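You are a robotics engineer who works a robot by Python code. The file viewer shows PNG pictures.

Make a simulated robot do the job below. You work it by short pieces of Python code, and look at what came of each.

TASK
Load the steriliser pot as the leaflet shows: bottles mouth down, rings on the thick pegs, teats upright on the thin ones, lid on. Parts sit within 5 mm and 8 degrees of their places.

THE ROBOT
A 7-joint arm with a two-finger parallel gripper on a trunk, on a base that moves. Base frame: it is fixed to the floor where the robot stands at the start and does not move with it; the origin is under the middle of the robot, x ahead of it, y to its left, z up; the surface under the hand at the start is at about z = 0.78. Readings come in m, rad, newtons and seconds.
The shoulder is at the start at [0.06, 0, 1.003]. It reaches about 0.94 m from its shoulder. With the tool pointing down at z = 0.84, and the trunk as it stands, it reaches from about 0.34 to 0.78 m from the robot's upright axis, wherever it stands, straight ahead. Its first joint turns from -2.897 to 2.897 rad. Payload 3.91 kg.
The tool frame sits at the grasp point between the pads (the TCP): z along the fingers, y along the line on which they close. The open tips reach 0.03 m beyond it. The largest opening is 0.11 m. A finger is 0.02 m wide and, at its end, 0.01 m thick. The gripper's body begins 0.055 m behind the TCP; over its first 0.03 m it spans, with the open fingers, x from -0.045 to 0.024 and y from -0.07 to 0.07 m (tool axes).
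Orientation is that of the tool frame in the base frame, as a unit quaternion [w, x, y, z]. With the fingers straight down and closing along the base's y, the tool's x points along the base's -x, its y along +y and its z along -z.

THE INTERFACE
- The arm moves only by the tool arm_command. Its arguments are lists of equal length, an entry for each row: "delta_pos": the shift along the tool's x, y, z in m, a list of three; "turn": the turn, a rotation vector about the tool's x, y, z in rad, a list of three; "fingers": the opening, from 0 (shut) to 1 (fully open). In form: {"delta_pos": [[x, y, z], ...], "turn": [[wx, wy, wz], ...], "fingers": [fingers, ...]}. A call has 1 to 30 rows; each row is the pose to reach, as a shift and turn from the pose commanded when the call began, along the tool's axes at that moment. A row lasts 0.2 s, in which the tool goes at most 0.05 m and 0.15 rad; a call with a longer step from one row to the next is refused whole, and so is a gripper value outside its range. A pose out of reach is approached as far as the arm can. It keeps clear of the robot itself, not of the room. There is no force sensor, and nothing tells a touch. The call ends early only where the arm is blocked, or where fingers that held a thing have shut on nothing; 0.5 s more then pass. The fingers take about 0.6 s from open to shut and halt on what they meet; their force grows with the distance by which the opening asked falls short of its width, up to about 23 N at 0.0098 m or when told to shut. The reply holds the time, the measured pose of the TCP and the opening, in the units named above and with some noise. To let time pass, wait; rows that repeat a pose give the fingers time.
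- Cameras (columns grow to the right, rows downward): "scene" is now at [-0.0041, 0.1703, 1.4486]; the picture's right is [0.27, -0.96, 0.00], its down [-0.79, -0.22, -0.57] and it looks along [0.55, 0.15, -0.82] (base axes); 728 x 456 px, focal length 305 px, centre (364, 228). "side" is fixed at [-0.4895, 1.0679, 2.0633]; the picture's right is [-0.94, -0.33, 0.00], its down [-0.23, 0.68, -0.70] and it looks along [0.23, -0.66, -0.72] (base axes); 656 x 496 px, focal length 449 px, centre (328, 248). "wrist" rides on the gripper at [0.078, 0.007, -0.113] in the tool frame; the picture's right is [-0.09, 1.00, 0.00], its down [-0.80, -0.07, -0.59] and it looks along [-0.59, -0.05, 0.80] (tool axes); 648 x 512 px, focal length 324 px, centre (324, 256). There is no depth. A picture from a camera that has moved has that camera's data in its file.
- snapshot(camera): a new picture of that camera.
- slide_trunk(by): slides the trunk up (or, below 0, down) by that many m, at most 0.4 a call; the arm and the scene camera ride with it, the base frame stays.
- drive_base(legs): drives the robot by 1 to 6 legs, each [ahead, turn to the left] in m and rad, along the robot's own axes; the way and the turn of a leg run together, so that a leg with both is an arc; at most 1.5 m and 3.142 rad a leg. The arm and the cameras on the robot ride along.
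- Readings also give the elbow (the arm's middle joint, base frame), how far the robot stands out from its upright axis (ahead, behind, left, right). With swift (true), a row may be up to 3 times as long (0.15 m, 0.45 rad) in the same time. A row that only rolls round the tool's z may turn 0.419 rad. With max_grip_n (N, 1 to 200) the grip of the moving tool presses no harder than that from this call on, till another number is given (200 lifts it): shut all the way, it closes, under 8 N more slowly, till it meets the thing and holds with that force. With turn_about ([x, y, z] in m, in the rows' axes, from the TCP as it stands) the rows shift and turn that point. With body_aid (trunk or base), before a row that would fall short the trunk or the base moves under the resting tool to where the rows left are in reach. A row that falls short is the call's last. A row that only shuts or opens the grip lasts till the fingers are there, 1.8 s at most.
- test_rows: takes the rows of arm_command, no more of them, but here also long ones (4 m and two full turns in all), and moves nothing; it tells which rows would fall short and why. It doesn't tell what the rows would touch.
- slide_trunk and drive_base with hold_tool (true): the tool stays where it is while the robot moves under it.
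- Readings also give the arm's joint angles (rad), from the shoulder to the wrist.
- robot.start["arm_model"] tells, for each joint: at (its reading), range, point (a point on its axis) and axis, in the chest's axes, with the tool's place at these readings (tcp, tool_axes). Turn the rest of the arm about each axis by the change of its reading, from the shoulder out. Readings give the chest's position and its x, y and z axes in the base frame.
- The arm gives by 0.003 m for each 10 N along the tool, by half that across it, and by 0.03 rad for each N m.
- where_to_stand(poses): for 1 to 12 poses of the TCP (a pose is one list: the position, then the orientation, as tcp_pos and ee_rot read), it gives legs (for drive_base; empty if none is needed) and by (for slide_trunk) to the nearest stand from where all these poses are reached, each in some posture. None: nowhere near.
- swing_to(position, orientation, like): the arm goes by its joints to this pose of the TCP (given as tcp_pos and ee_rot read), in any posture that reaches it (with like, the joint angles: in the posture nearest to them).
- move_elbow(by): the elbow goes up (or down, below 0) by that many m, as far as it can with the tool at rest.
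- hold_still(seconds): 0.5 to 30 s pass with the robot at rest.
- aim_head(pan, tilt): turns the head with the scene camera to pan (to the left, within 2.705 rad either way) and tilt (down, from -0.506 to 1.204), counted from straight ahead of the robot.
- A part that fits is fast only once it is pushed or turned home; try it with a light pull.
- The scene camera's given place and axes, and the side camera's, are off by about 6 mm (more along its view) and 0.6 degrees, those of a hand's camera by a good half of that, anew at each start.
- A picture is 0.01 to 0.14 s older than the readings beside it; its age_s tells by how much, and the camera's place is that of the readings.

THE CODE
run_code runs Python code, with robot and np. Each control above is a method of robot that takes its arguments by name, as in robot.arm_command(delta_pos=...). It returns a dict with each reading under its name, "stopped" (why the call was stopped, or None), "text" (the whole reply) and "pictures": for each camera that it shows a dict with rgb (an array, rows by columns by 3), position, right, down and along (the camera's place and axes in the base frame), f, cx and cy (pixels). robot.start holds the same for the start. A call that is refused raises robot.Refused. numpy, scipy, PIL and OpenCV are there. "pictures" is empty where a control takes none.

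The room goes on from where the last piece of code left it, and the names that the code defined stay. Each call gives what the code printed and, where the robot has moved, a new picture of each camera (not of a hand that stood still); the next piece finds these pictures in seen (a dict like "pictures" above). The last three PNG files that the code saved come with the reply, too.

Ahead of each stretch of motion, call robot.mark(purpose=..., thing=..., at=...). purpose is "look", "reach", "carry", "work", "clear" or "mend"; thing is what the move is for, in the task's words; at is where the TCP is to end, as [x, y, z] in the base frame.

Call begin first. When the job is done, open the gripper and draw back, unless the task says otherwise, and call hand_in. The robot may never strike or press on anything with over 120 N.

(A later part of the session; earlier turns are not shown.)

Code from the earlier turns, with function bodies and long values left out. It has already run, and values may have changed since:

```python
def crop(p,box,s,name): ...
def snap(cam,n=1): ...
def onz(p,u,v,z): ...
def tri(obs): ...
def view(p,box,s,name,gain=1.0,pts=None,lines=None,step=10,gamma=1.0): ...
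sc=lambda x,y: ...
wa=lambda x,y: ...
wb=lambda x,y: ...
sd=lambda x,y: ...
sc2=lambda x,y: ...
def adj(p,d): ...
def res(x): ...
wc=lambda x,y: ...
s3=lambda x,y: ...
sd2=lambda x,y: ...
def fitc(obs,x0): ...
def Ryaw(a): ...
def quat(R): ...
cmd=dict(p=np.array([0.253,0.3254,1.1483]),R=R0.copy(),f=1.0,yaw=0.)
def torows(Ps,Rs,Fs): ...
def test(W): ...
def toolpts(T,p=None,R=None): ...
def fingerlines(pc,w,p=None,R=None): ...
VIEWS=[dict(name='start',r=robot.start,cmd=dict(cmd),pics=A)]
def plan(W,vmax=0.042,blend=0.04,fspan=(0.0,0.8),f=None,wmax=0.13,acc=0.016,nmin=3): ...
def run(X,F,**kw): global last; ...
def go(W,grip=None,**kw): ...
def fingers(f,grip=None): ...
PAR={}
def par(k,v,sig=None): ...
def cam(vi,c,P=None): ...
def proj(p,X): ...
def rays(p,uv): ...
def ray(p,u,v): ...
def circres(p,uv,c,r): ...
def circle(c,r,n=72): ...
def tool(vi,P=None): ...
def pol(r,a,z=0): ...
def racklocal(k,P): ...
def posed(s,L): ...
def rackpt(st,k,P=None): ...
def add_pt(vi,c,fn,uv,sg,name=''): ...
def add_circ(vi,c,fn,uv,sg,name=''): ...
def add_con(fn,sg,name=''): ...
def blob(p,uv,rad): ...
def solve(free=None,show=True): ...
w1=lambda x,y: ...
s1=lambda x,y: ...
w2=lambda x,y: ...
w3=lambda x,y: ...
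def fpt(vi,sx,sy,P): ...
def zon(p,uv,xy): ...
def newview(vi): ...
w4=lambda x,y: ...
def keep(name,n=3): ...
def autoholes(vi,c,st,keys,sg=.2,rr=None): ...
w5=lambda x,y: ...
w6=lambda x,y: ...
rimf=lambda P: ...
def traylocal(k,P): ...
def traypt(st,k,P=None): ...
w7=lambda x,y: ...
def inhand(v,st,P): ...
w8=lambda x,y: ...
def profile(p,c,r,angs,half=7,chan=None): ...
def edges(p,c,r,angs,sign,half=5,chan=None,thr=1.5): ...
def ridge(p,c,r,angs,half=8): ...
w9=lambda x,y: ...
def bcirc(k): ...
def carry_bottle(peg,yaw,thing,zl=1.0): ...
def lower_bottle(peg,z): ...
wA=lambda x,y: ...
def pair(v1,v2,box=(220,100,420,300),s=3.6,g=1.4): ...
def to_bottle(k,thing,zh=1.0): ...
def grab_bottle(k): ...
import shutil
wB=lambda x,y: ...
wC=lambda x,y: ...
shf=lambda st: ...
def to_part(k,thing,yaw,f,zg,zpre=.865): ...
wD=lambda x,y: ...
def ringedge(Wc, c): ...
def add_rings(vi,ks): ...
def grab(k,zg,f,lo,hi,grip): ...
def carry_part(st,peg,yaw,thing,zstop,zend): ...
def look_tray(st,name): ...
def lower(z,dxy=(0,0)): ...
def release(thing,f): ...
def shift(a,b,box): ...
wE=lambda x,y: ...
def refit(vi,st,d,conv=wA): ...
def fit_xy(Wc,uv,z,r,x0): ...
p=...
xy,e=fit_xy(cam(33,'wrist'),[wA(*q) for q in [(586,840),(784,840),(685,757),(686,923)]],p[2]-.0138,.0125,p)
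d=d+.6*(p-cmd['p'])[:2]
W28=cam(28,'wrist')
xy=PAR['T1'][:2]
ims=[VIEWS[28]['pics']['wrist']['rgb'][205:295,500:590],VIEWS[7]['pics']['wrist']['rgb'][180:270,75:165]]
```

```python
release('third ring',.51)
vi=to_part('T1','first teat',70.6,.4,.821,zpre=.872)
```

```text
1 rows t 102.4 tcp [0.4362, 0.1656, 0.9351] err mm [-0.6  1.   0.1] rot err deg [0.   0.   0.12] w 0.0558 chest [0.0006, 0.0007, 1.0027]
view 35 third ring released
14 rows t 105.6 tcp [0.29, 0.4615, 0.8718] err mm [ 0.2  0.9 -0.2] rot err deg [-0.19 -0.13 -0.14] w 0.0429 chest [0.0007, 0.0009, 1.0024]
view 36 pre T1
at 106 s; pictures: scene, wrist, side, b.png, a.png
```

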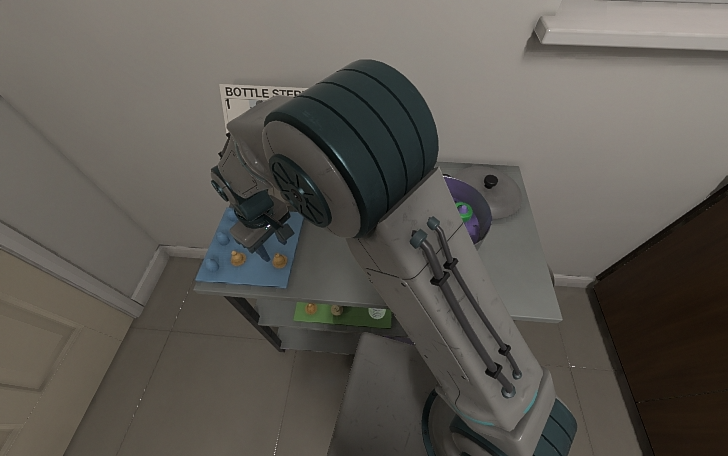

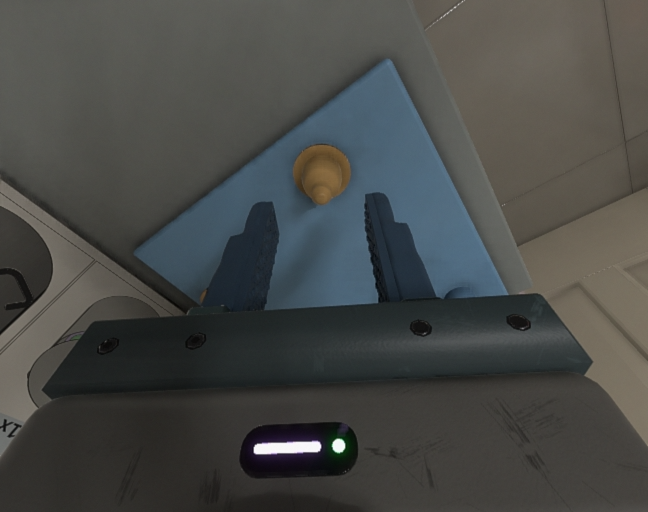

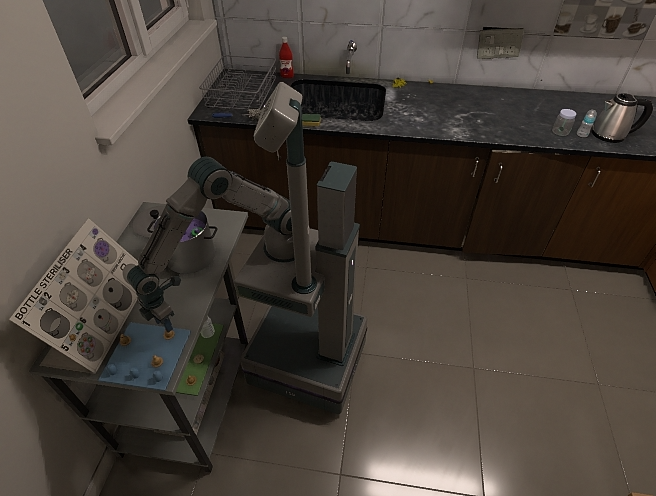

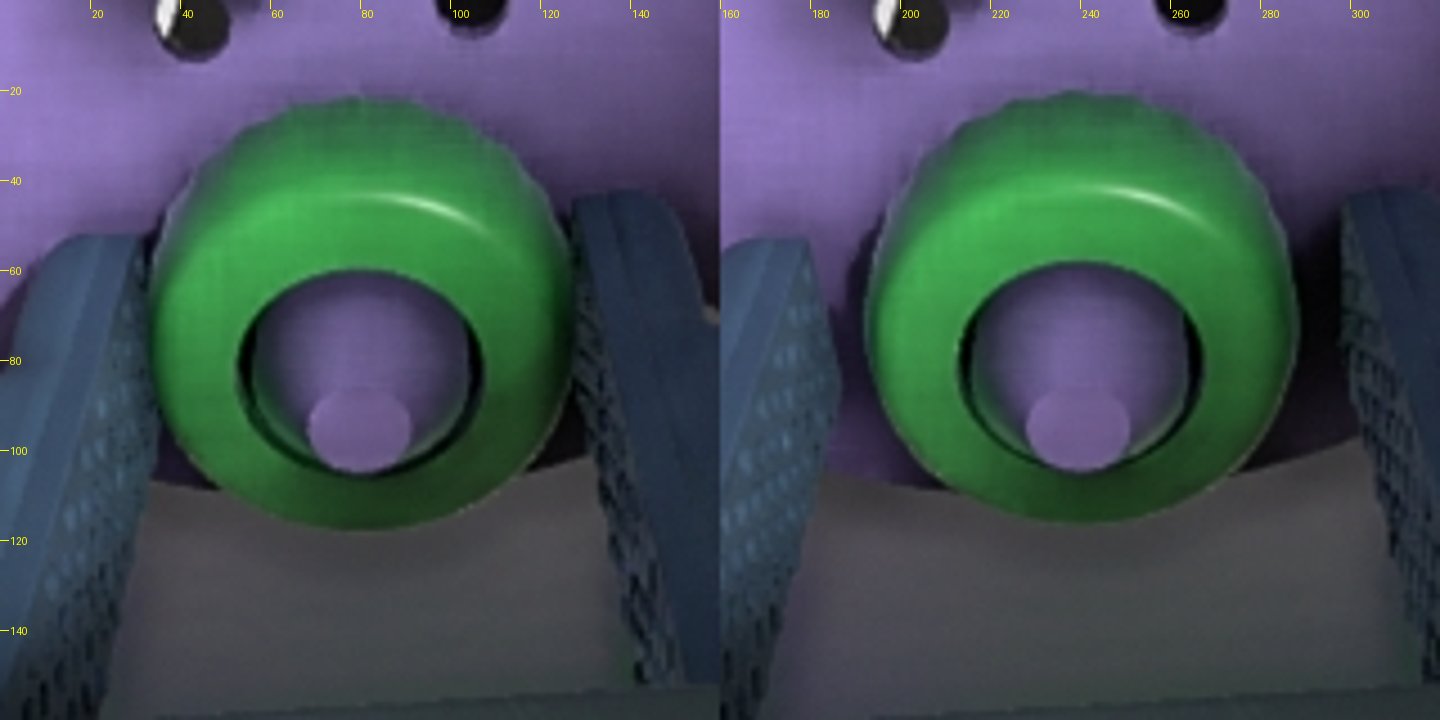

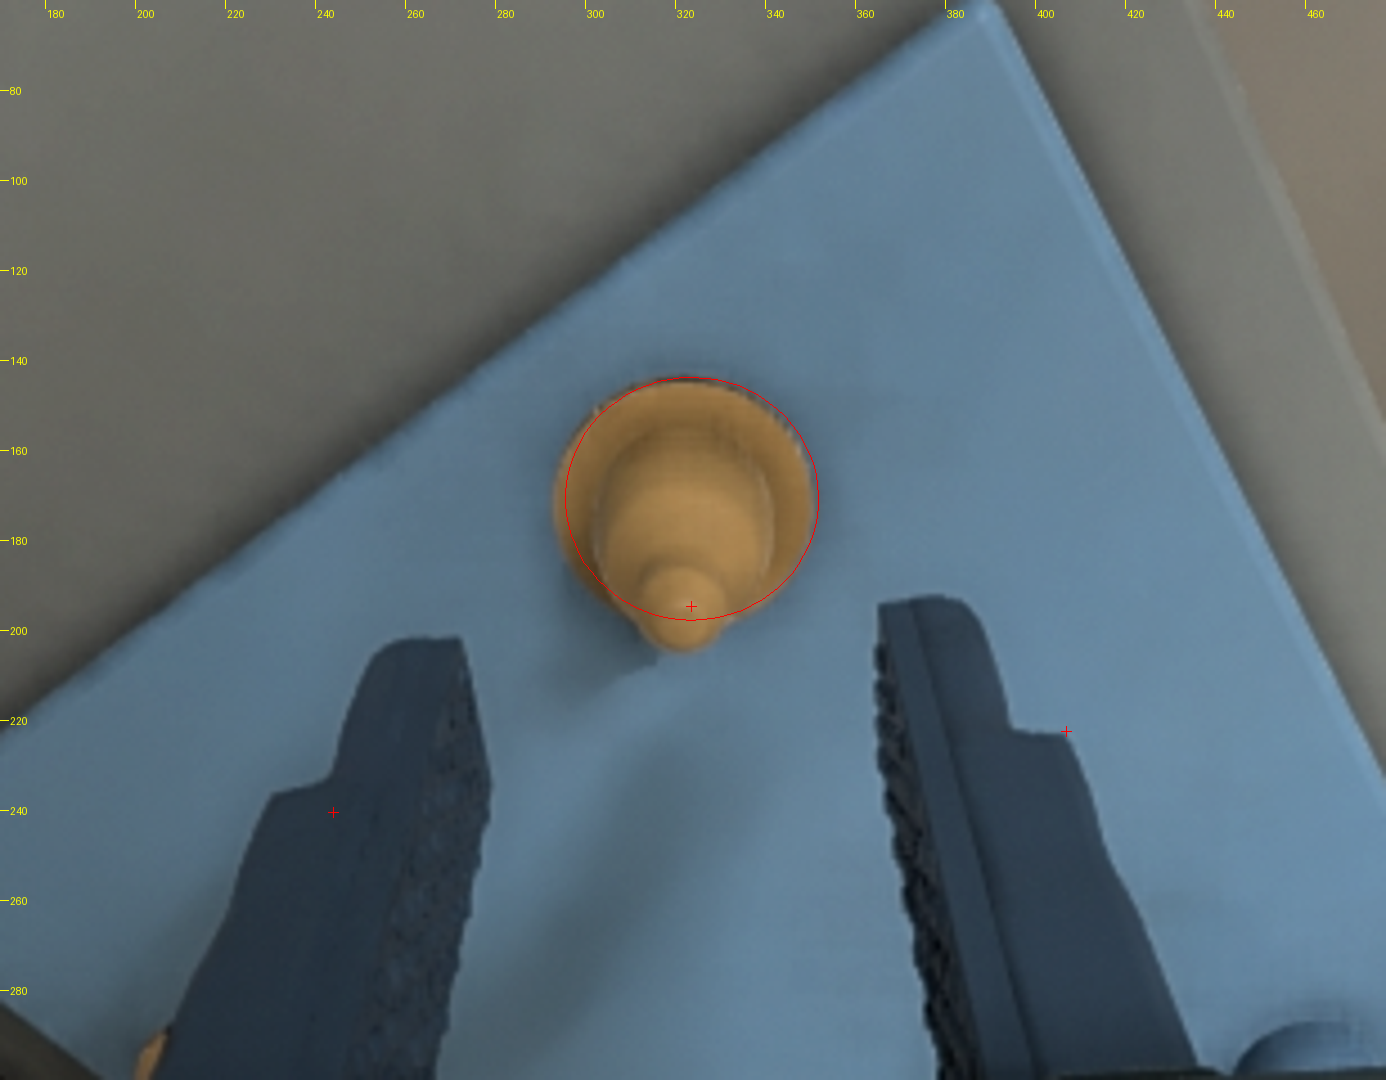

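```python
HELD=[(.0325,.018),(.001,.0056)]
grab('T1',.821,.36,.020,.027,8)
vi=keep('T1 gripped')
vi=carry_part('tray2','N0',70.6,'first teat',.965,.937)
shutil.copy('a.png','c.png');pair(vi-1,vi,(240,150,400,310),4.5,1.6)
```

```text
5 rows t 107.0 tcp [0.289, 0.462, 0.8216] err mm [-0.8  1.4  0.6] rot err deg [-0.19 -0.13 -0.14] w 0.0398 chest [0.0006, 0.0009, 1.0024]
1 rows t 108.6 tcp [0.2893, 0.462, 0.8218] err mm [-0.5  1.4  0.8] rot err deg [-0.25 -0.04 -0.14] w 0.0239 chest [0.0006, 0.0008, 1.0024]
view 37 T1 gripped
17 rows t 112.5 tcp [0.3991, 0.0603, 0.9647] err mm [-1.   0.  -0.3] rot err deg [-0.25 -0.04 -0.07] w 0.0239 chest [-0.0015, 0.0005, 1.0044]
view 38 over N0
at 112 s; pictures: scene, wrist, side, c.png, a.png
```

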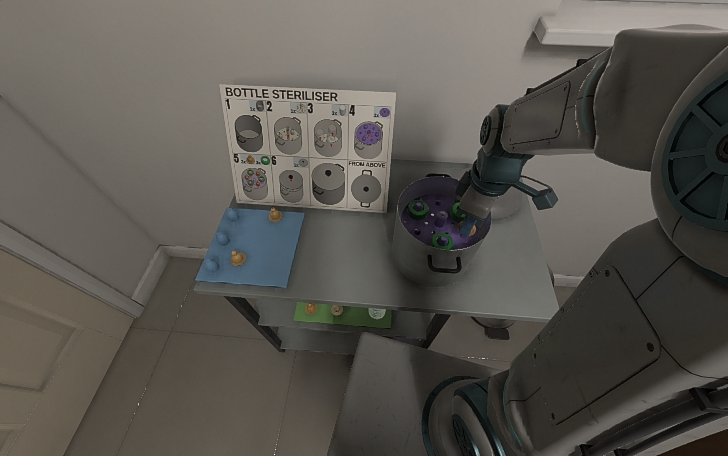

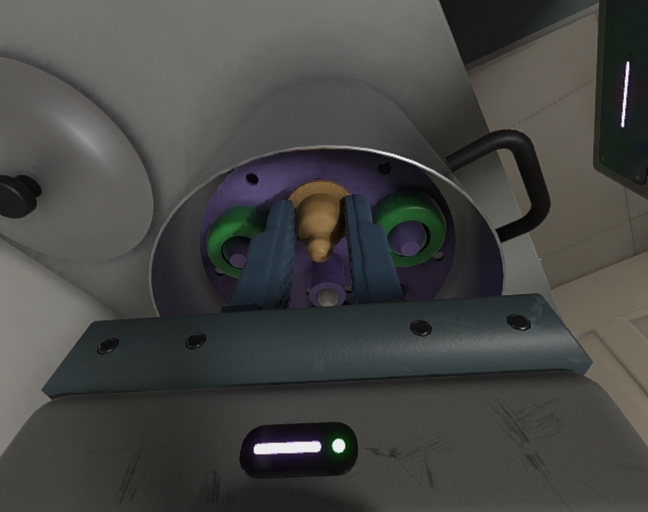

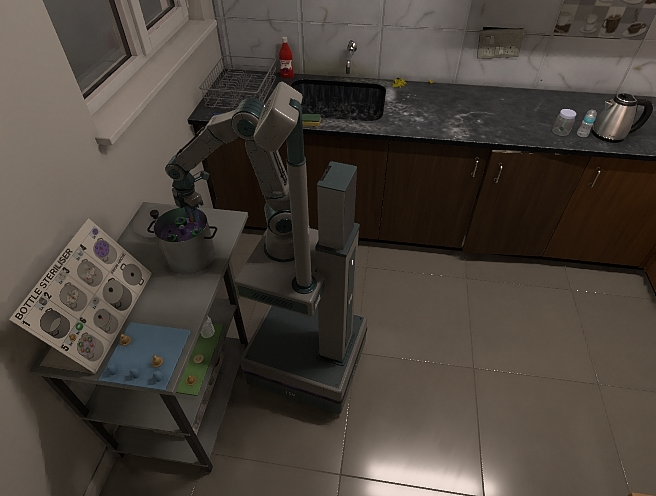

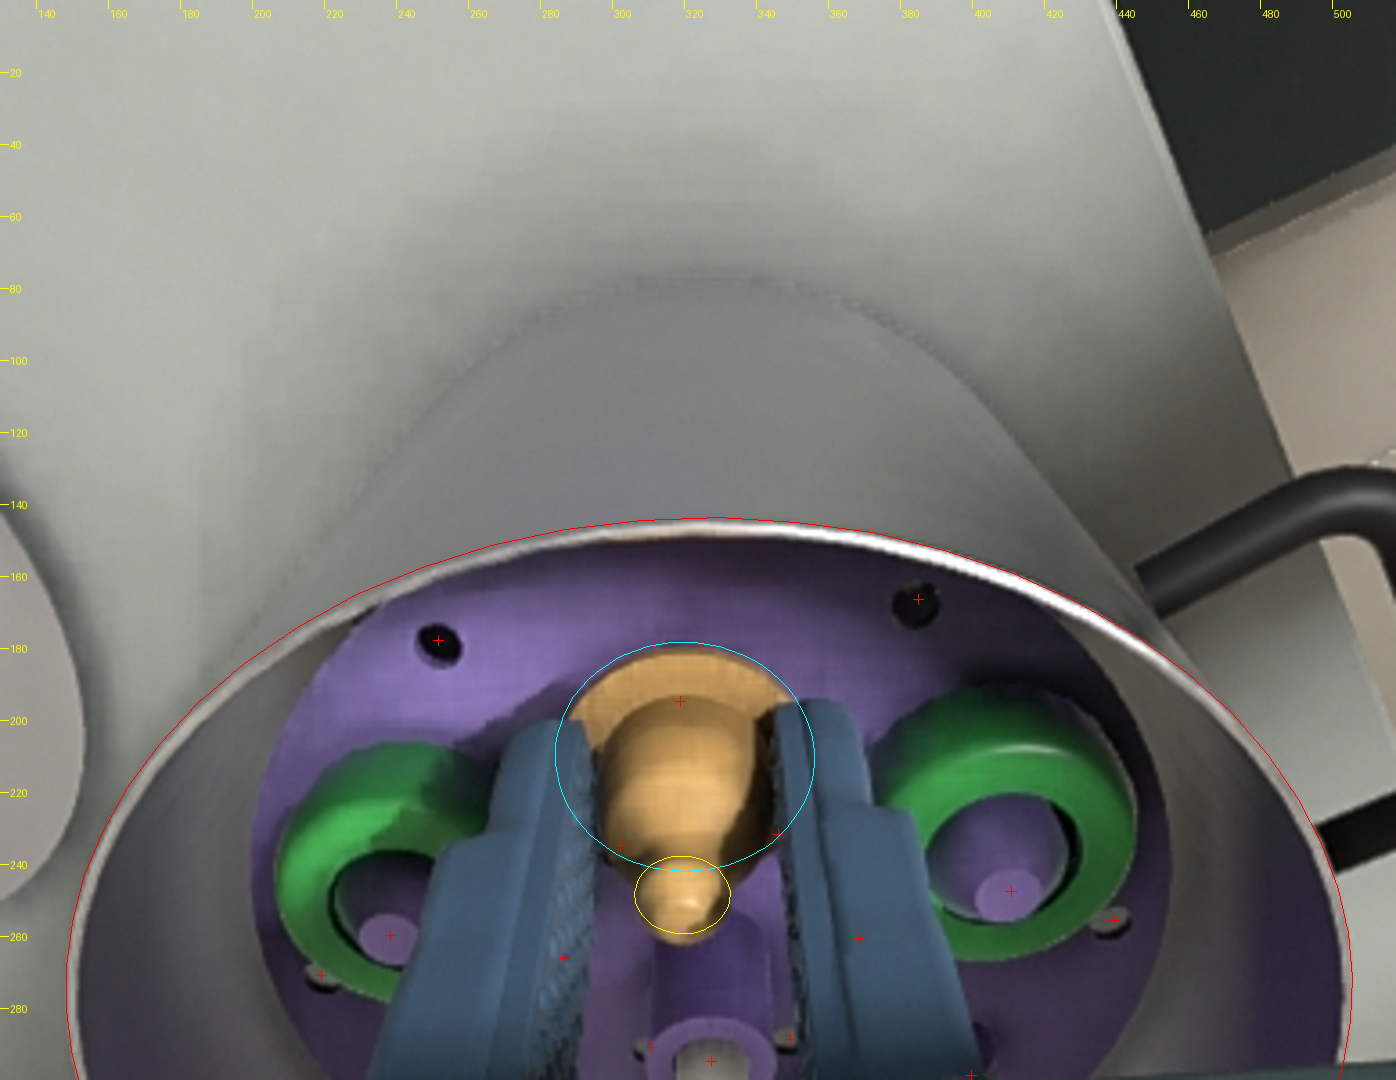

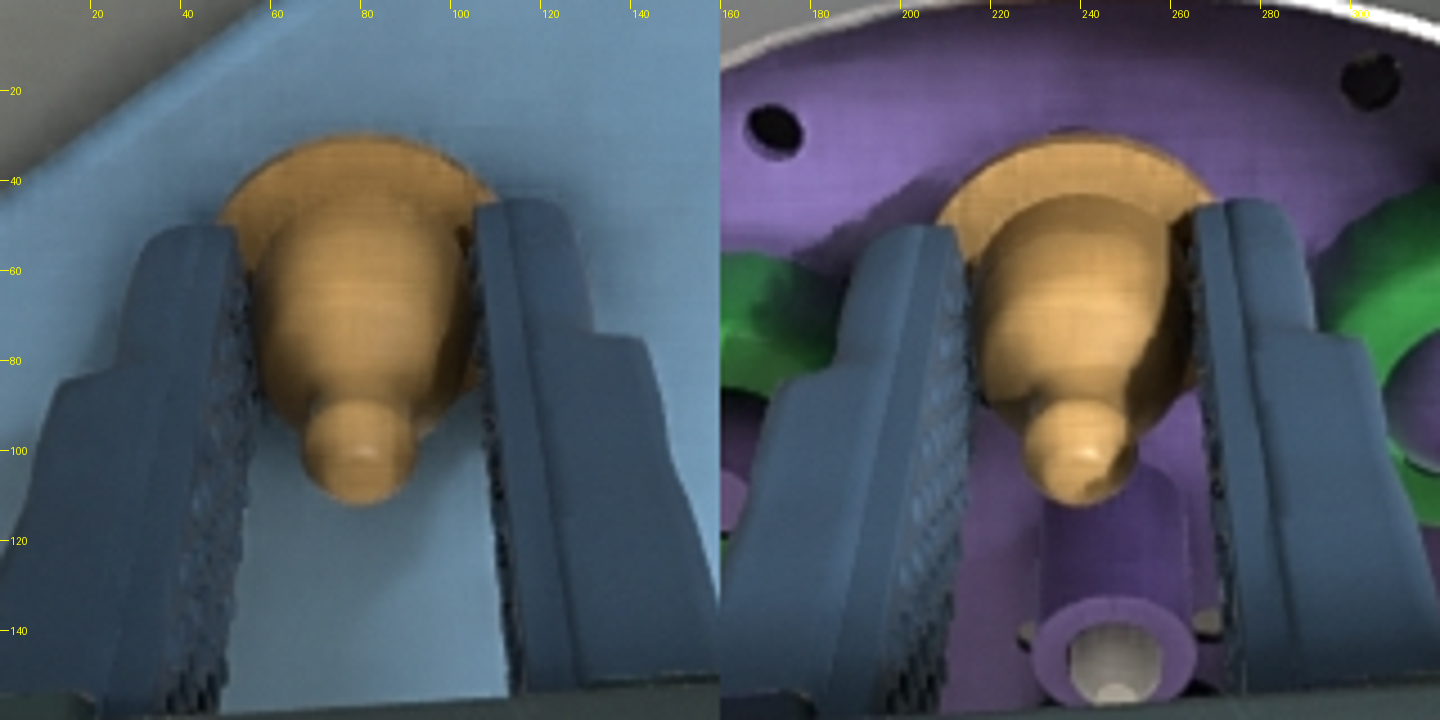

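```python
def place_teat(vi,feat,ball,flange_top):
    p,R=refit(vi,'tray2',feat);Wc=cam(vi,'wrist')
    b=onz(Wc,*wA(*ball),p[2]-.001);f=onz(Wc,*wA(*flange_top),p[2]-.034)-R@[.018,0,0]
    print('ball in hand',(R.T@(b-p)*1e3).round(1),'flange',(R.T@(f-p)*1e3).round(1))
    peg=VIEWS[vi]['name'].split()[1]
    d=traypt('tray2',peg)[:2]-(b+f)[:2]/2+.6*(p-cmd['p'])[:2];print('d',d*1e3)
    assert np.linalg.norm(d)<.004
    lower(.9365,d)
    v=look_tray('tray2','teat down');shutil.copy('a.png','c.png');pair(v-1,v,(240,150,400,310),4.5,1.6)
place_teat(38,dict(o1=(439,646),o0=(916,605),K1=(389,939),K0=(1008,895),o5=(1110,923)),(682,900),(686,651))
```

```text
cost 3.6 22
n38 [-0.0004 -0.001   0.0004  0.0012  0.0019 -0.    ] +- [0.5 0.5 0.4 2.6 2.4 1.9]
bad: []
tool-cmd [-1.45182566 -0.35323659 -0.48760723]
ball in hand [-0.6 -0.1  1. ] flange [-2.   1.7 34. ]
d [ 0.90615054 -1.267055  ]
5 rows t 113.7 tcp [0.4008, 0.0575, 0.9365] err mm [-0.2 -1.5  0. ] rot err deg [-0.25 -0.04 -0.07] w 0.0239 chest [-0.0015, 0.0005, 1.0044]
view 39 teat down
at 114 s; pictures: scene, wrist, side, c.png, a.png
```

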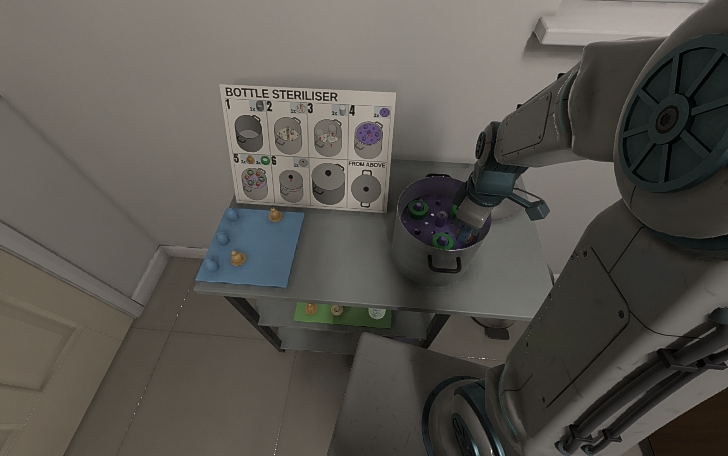

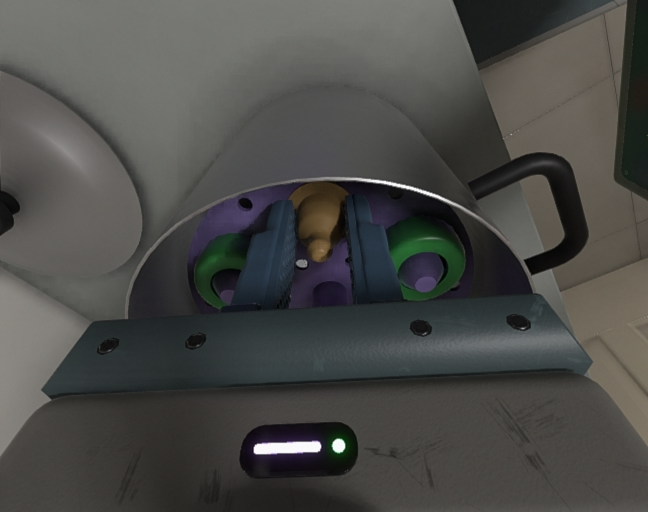

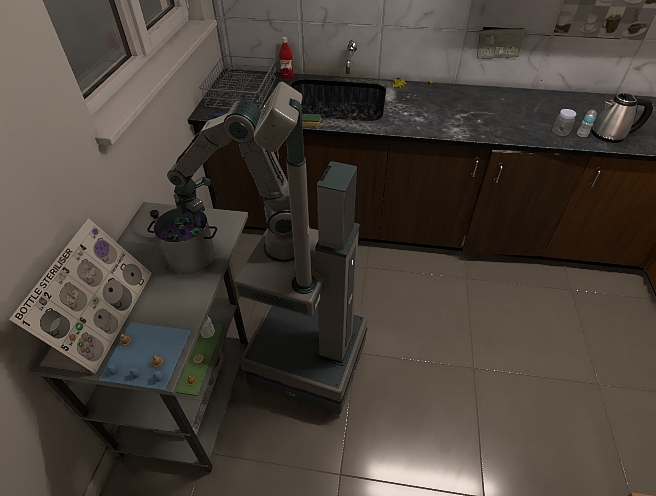

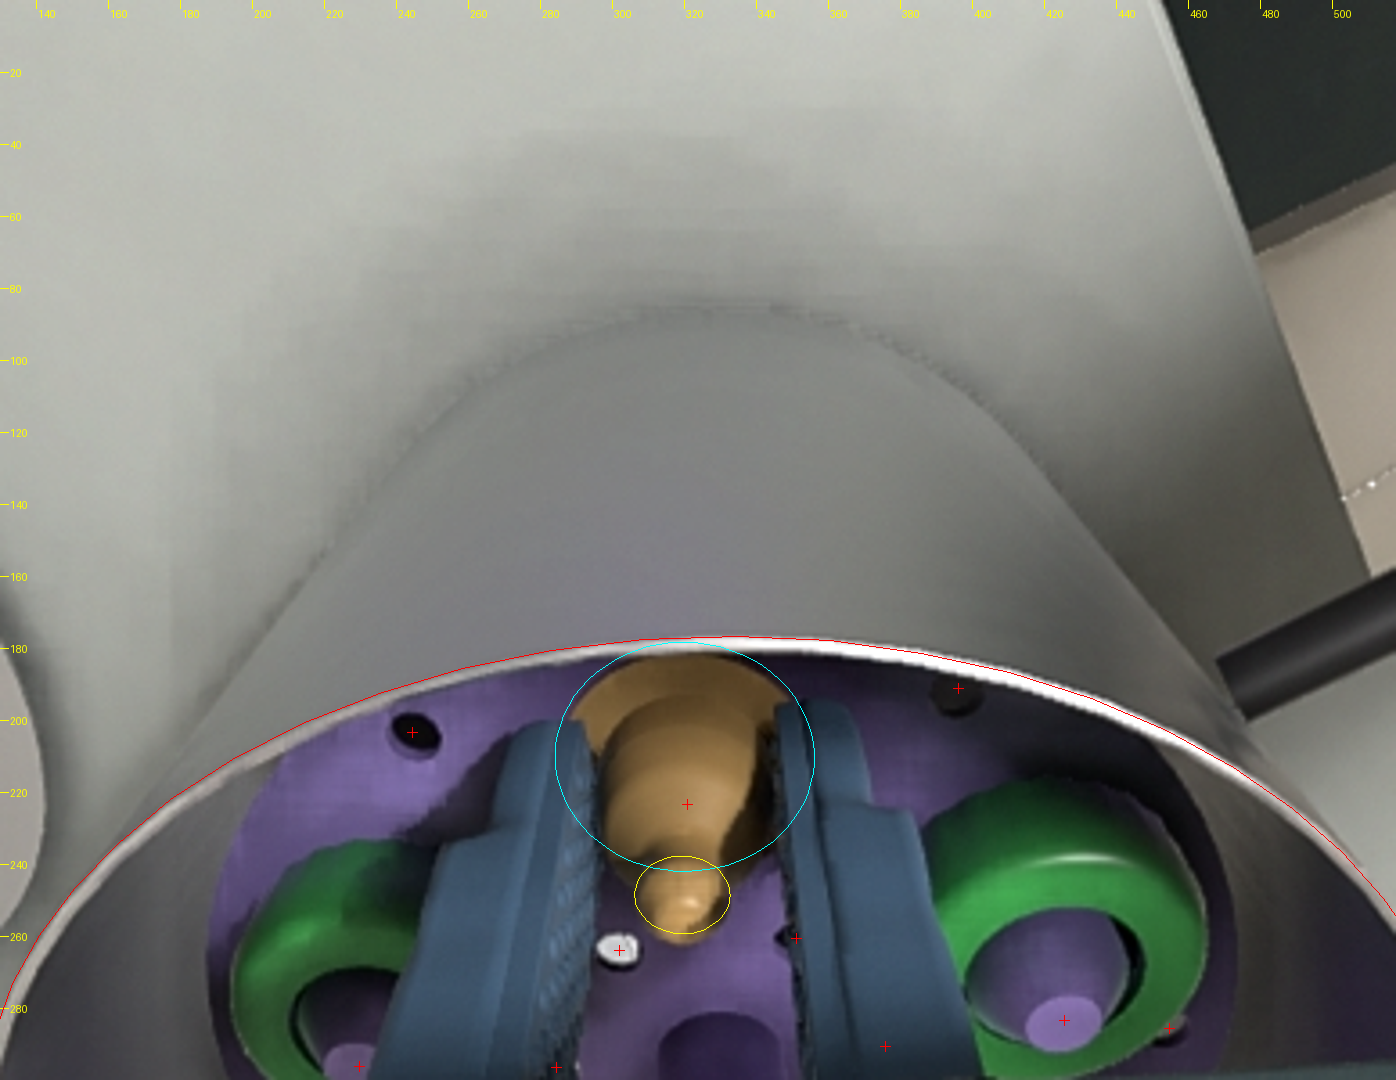

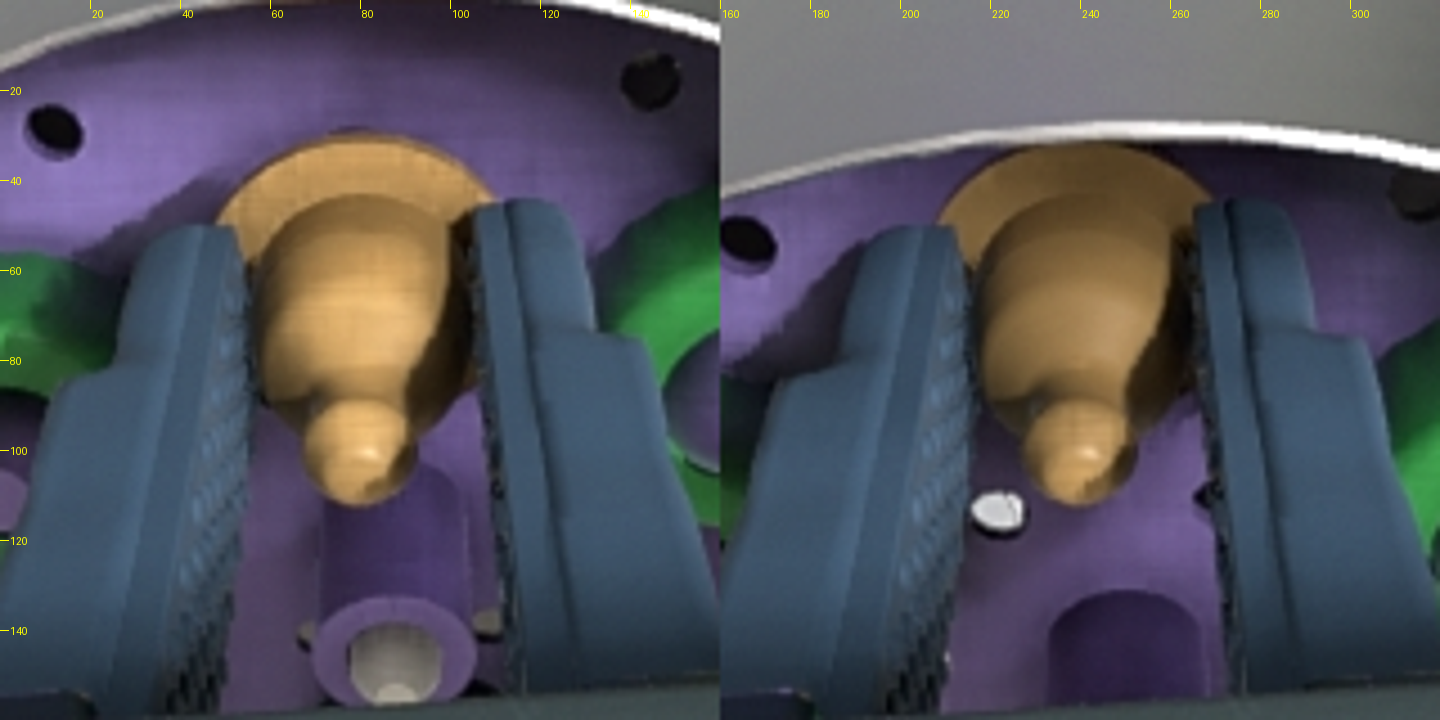

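```python
release('first teat',.29)
vi=to_part('T3','second teat',10.6,.4,.821,zpre=.872)
```

```text
1 rows t 114.3 tcp [0.4008, 0.0575, 0.9364] err mm [-0.2 -1.5 -0.1] rot err deg [-0.25 -0.04 -0.14] w 0.0321 chest [-0.0015, 0.0005, 1.0044]
view 40 first teat released
17 rows t 118.2 tcp [0.4132, 0.5279, 0.8703] err mm [ 0.6 -0.9 -1.7] rot err deg [-0.01  0.11 -0.27] w 0.0448 chest [-0.0015, 0.0006, 1.004]
view 41 pre T3
at 118 s; pictures: scene, wrist, side, b.png, a.png
```

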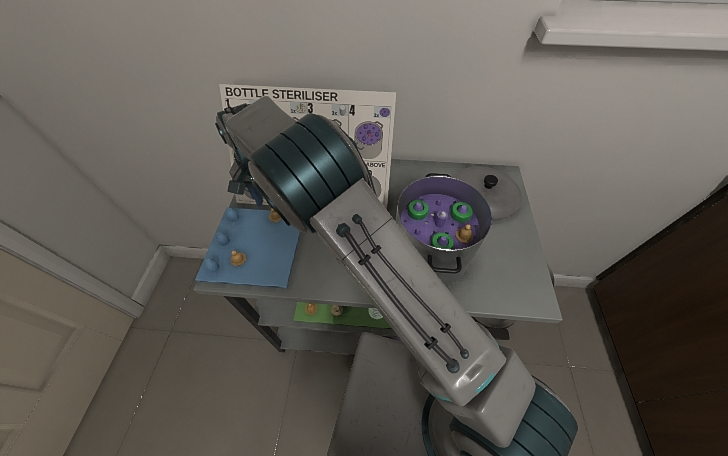

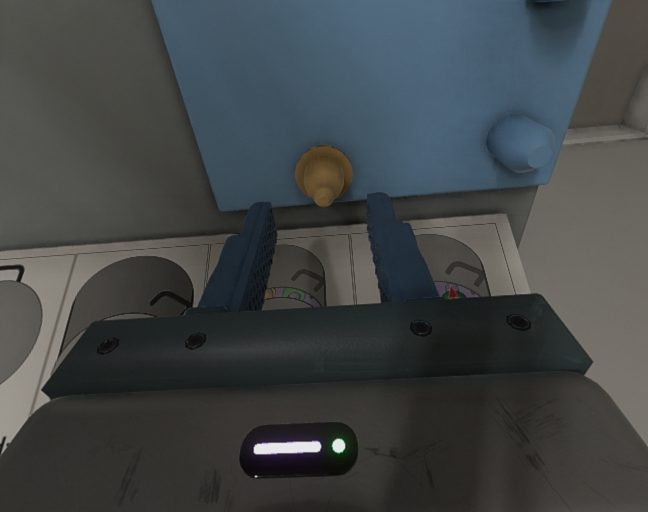

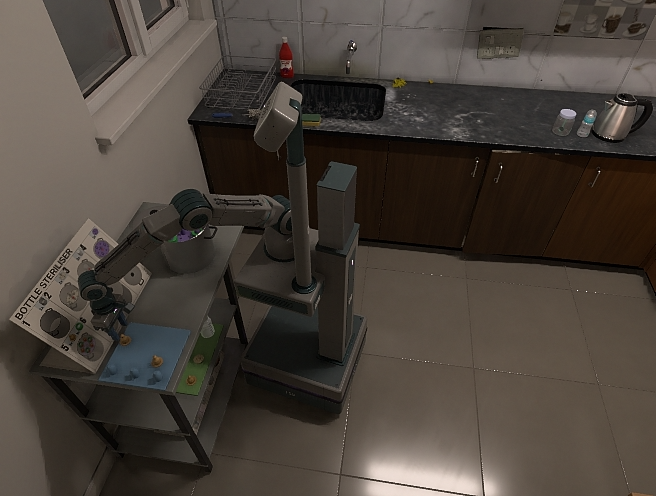

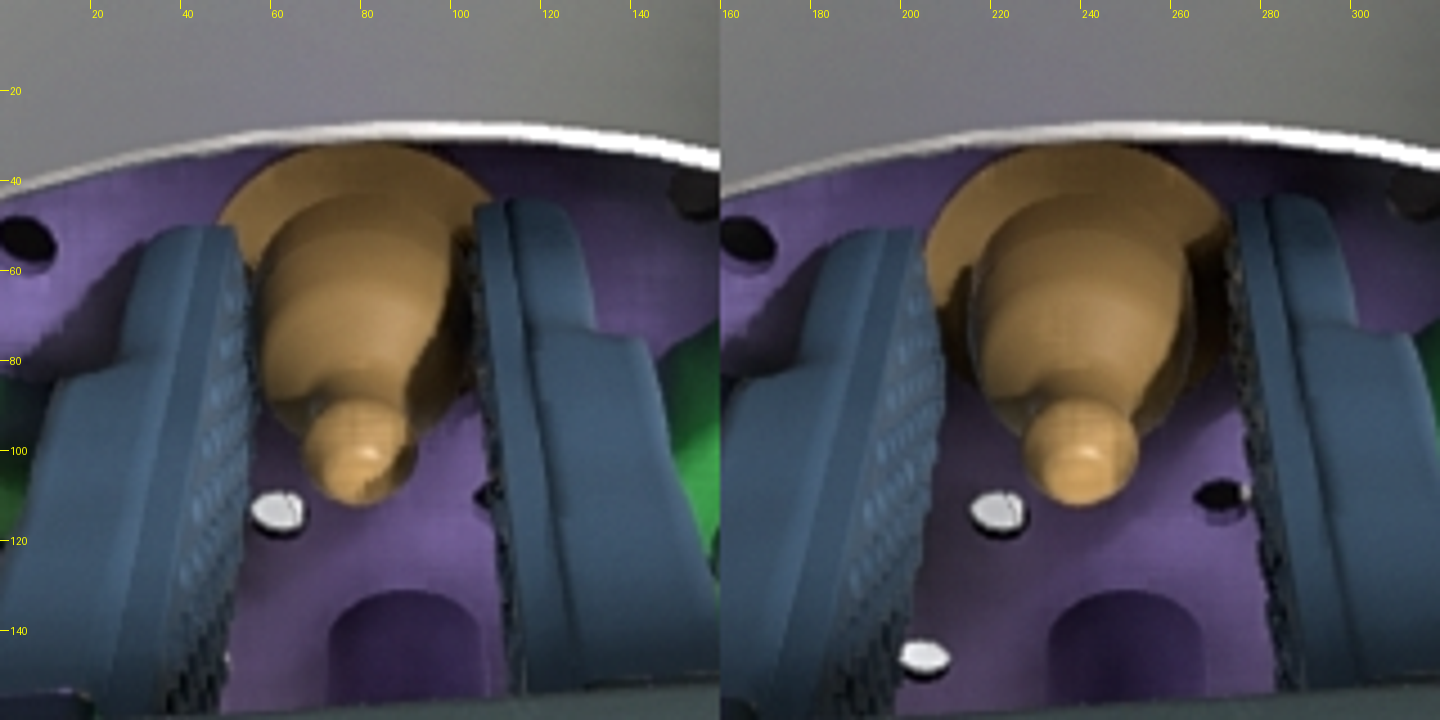

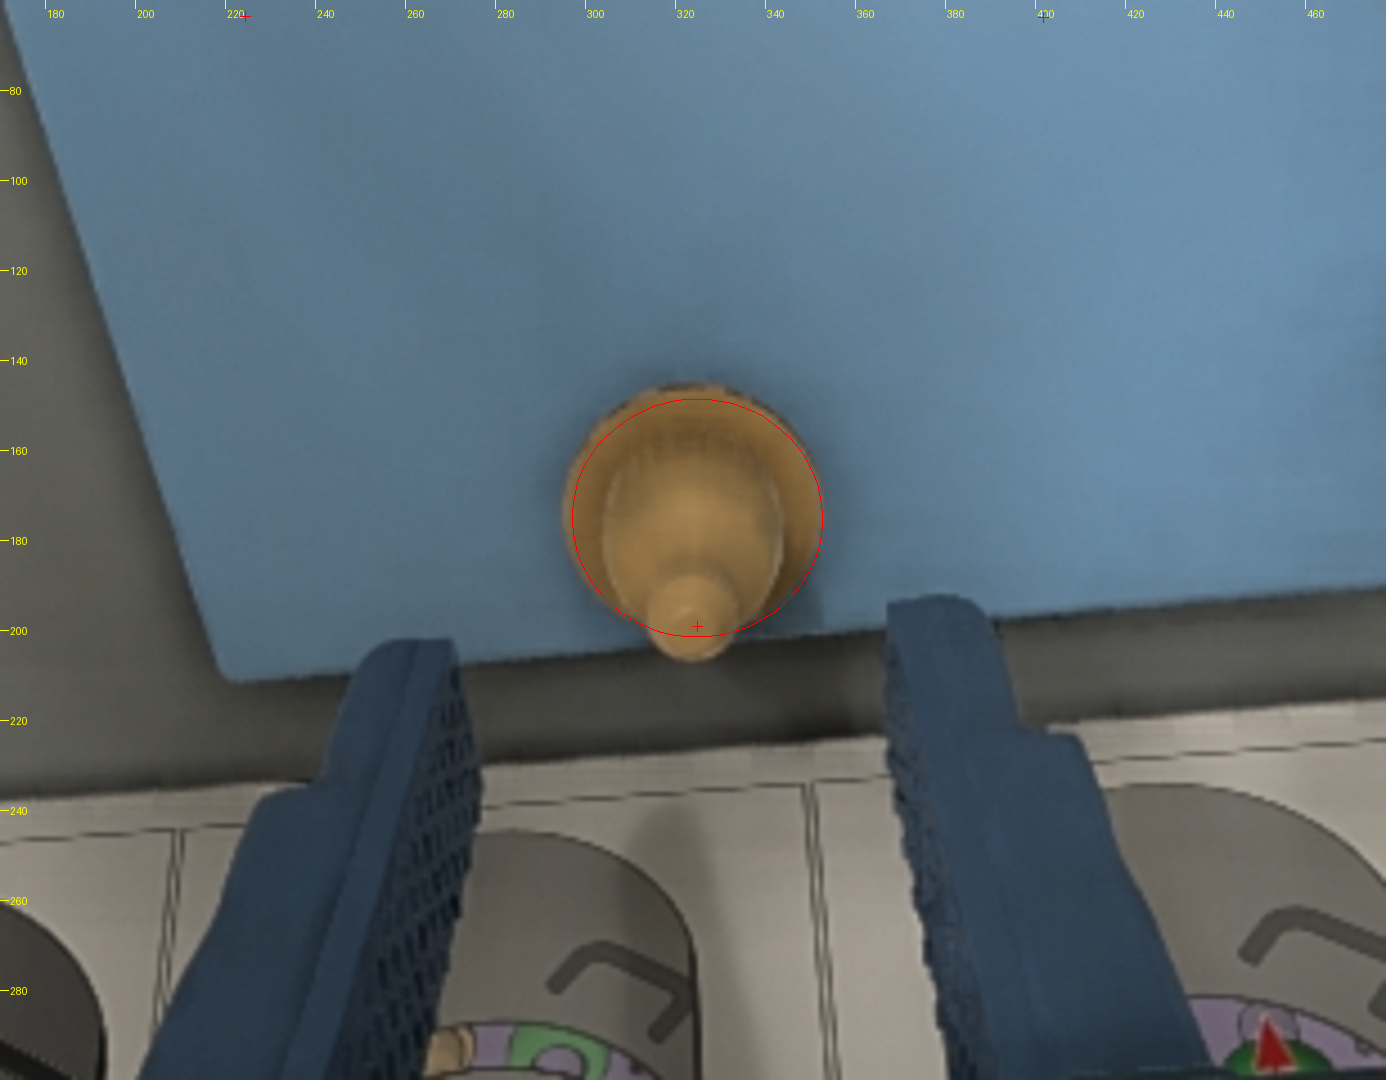

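```python
PAR['T3']=PAR['T3']+cmd['R']@[-.001,.0007,0]
grab('T3',.8215,.36,.020,.027,8)
vi=keep('T3 gripped')
vi=carry_part('tray2','N1',10.6,'second teat',.965,.937)
shutil.copy('a.png','c.png');pair(vi-1,vi,(240,150,400,310),4.5,1.6)
```

```text
5 rows t 119.5 tcp [0.4147, 0.5302, 0.8206] err mm [ 1.2  0.6 -0.9] rot err deg [-0.12  0.1  -0.27] w 0.04 chest [-0.0014, 0.0009, 1.004]
1 rows t 120.9 tcp [0.4136, 0.5302, 0.8216] err mm [0.1 0.6 0.1] rot err deg [-0.25  0.21 -0.16] w 0.0236 chest [-0.0015, 0.0007, 1.004]
view 42 T3 gripped
17 rows t 124.7 tcp [0.4721, 0.1226, 0.9647] err mm [-1.3 -0.4 -0.3] rot err deg [ 0.11  0.01 -0.27] w 0.0236 chest [-0.0015, 0.0005, 1.0043]
view 43 over N1
at 125 s; pictures: scene, wrist, side, c.png, a.png
```

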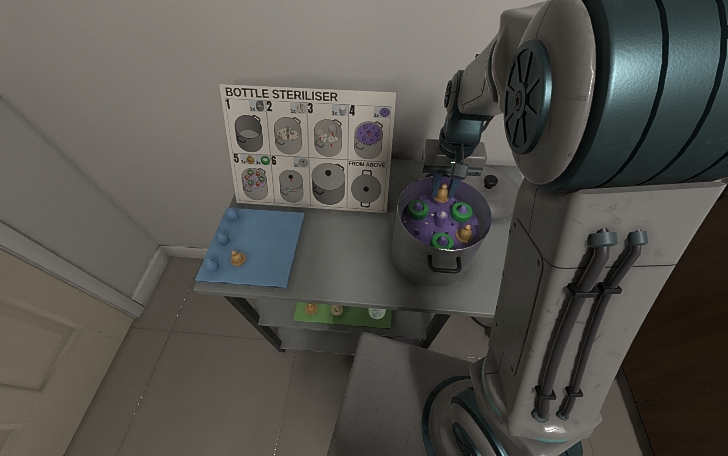

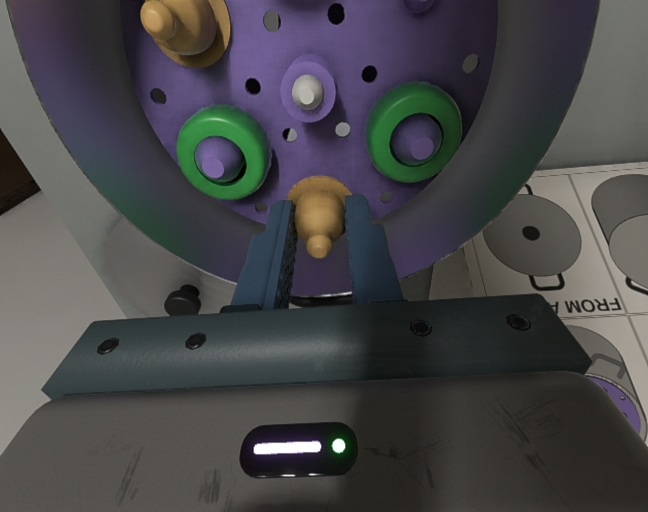

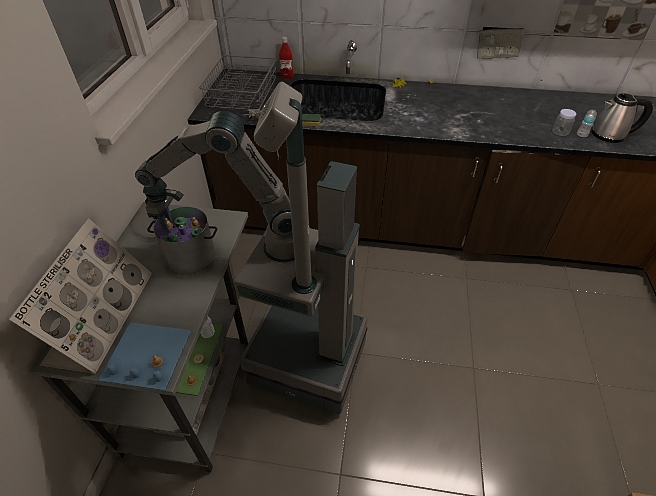

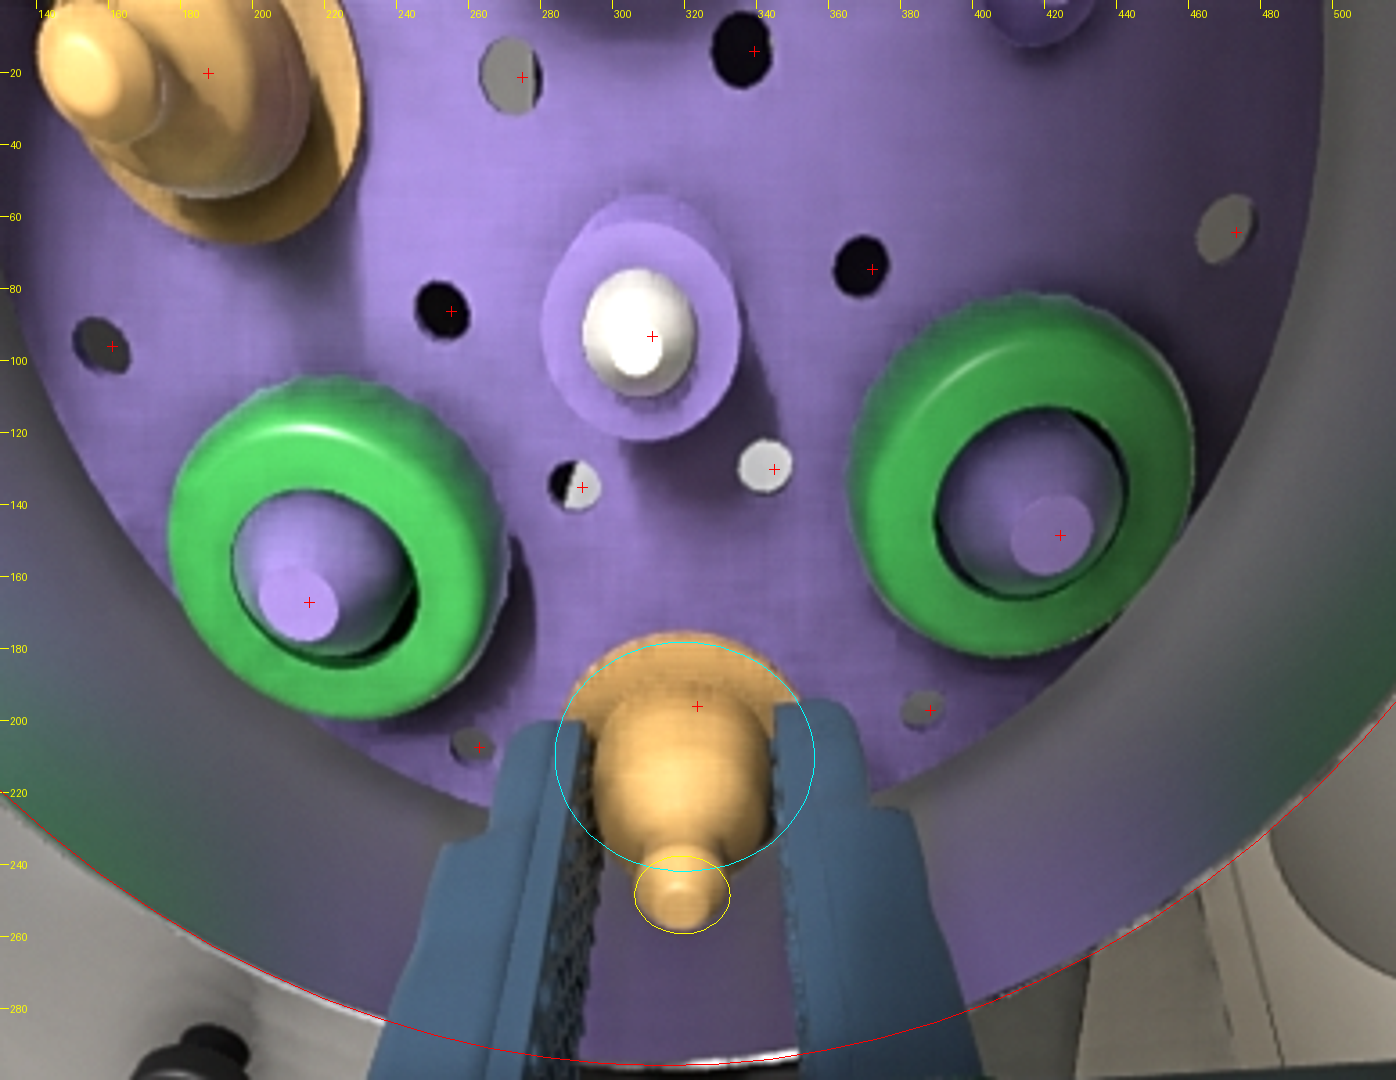

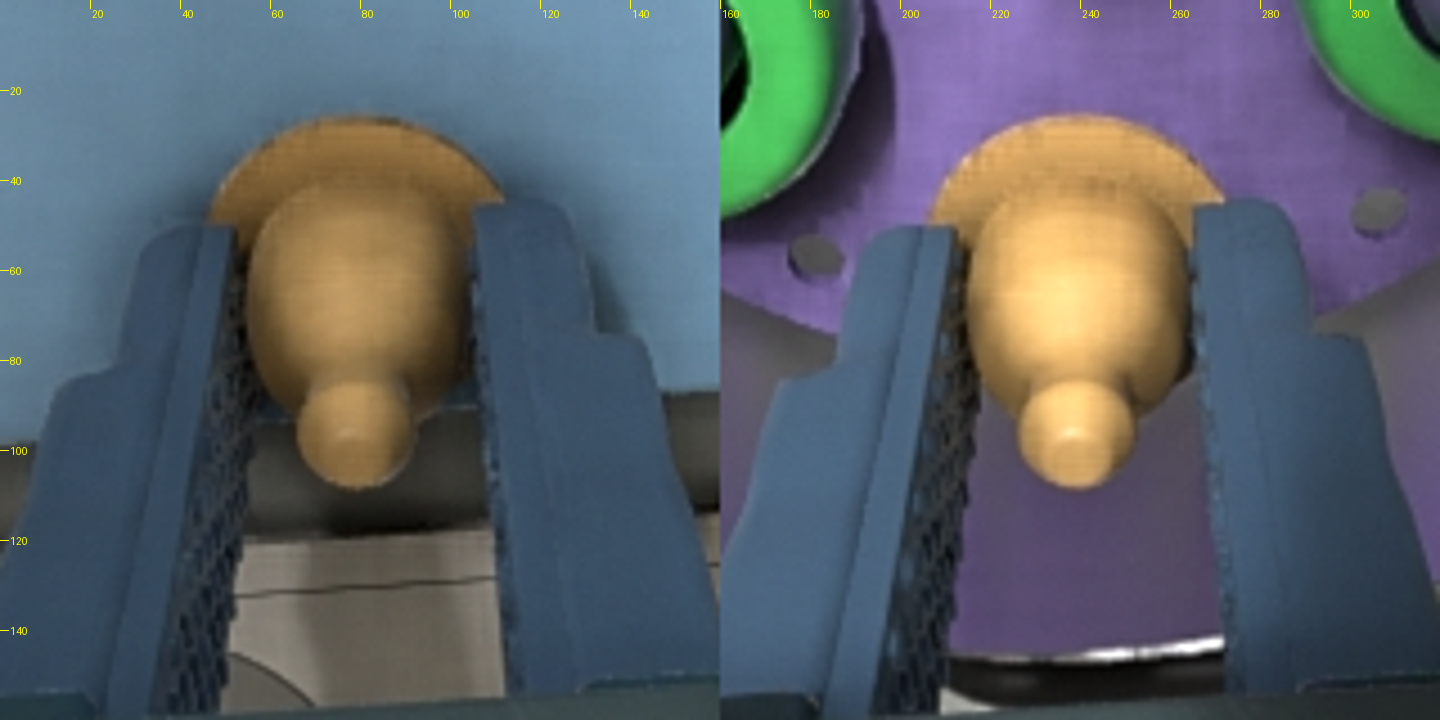

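```python
place_teat(43,dict(i0=(511,75),i5=(742,49),i1=(442,310),i4=(861,266),i2=(574,485),i3=(765,466),o1=(101,345),o4=(1226,229),o2=(472,746),o3=(923,710),K1=(298,603),K2=(1051,535)),(680,886),(672,632))
Wc=cam(43,'wrist');print('teat 1 vs peg',(onz(Wc,*wA(102,74),.9355)-traypt('tray2','N0'))[:2]*1e3)
```

```text
cost 4.4 36
n43 [ 0.      0.0012 -0.0002  0.0014 -0.0006 -0.001 ] +- [0.4 0.4 0.2 2.2 2.3 1.1]
bad: []
tool-cmd [-1.00907462 -0.5825519  -0.20409734]
ball in hand [ 1.4 -0.2  1. ] flange [ 0.9  0.2 34. ]
d [1.52896755 0.44541304]
5 rows t 125.9 tcp [0.4726, 0.1233, 0.9369] err mm [-2.3 -0.2  0.4] rot err deg [ 0.    0.   -0.27] w 0.0236 chest [-0.0015, 0.0005, 1.0043]
view 44 teat down
teat 1 vs peg [ 0.02168478 -0.87083715]
at 126 s; pictures: scene, wrist, side, c.png, a.png
```

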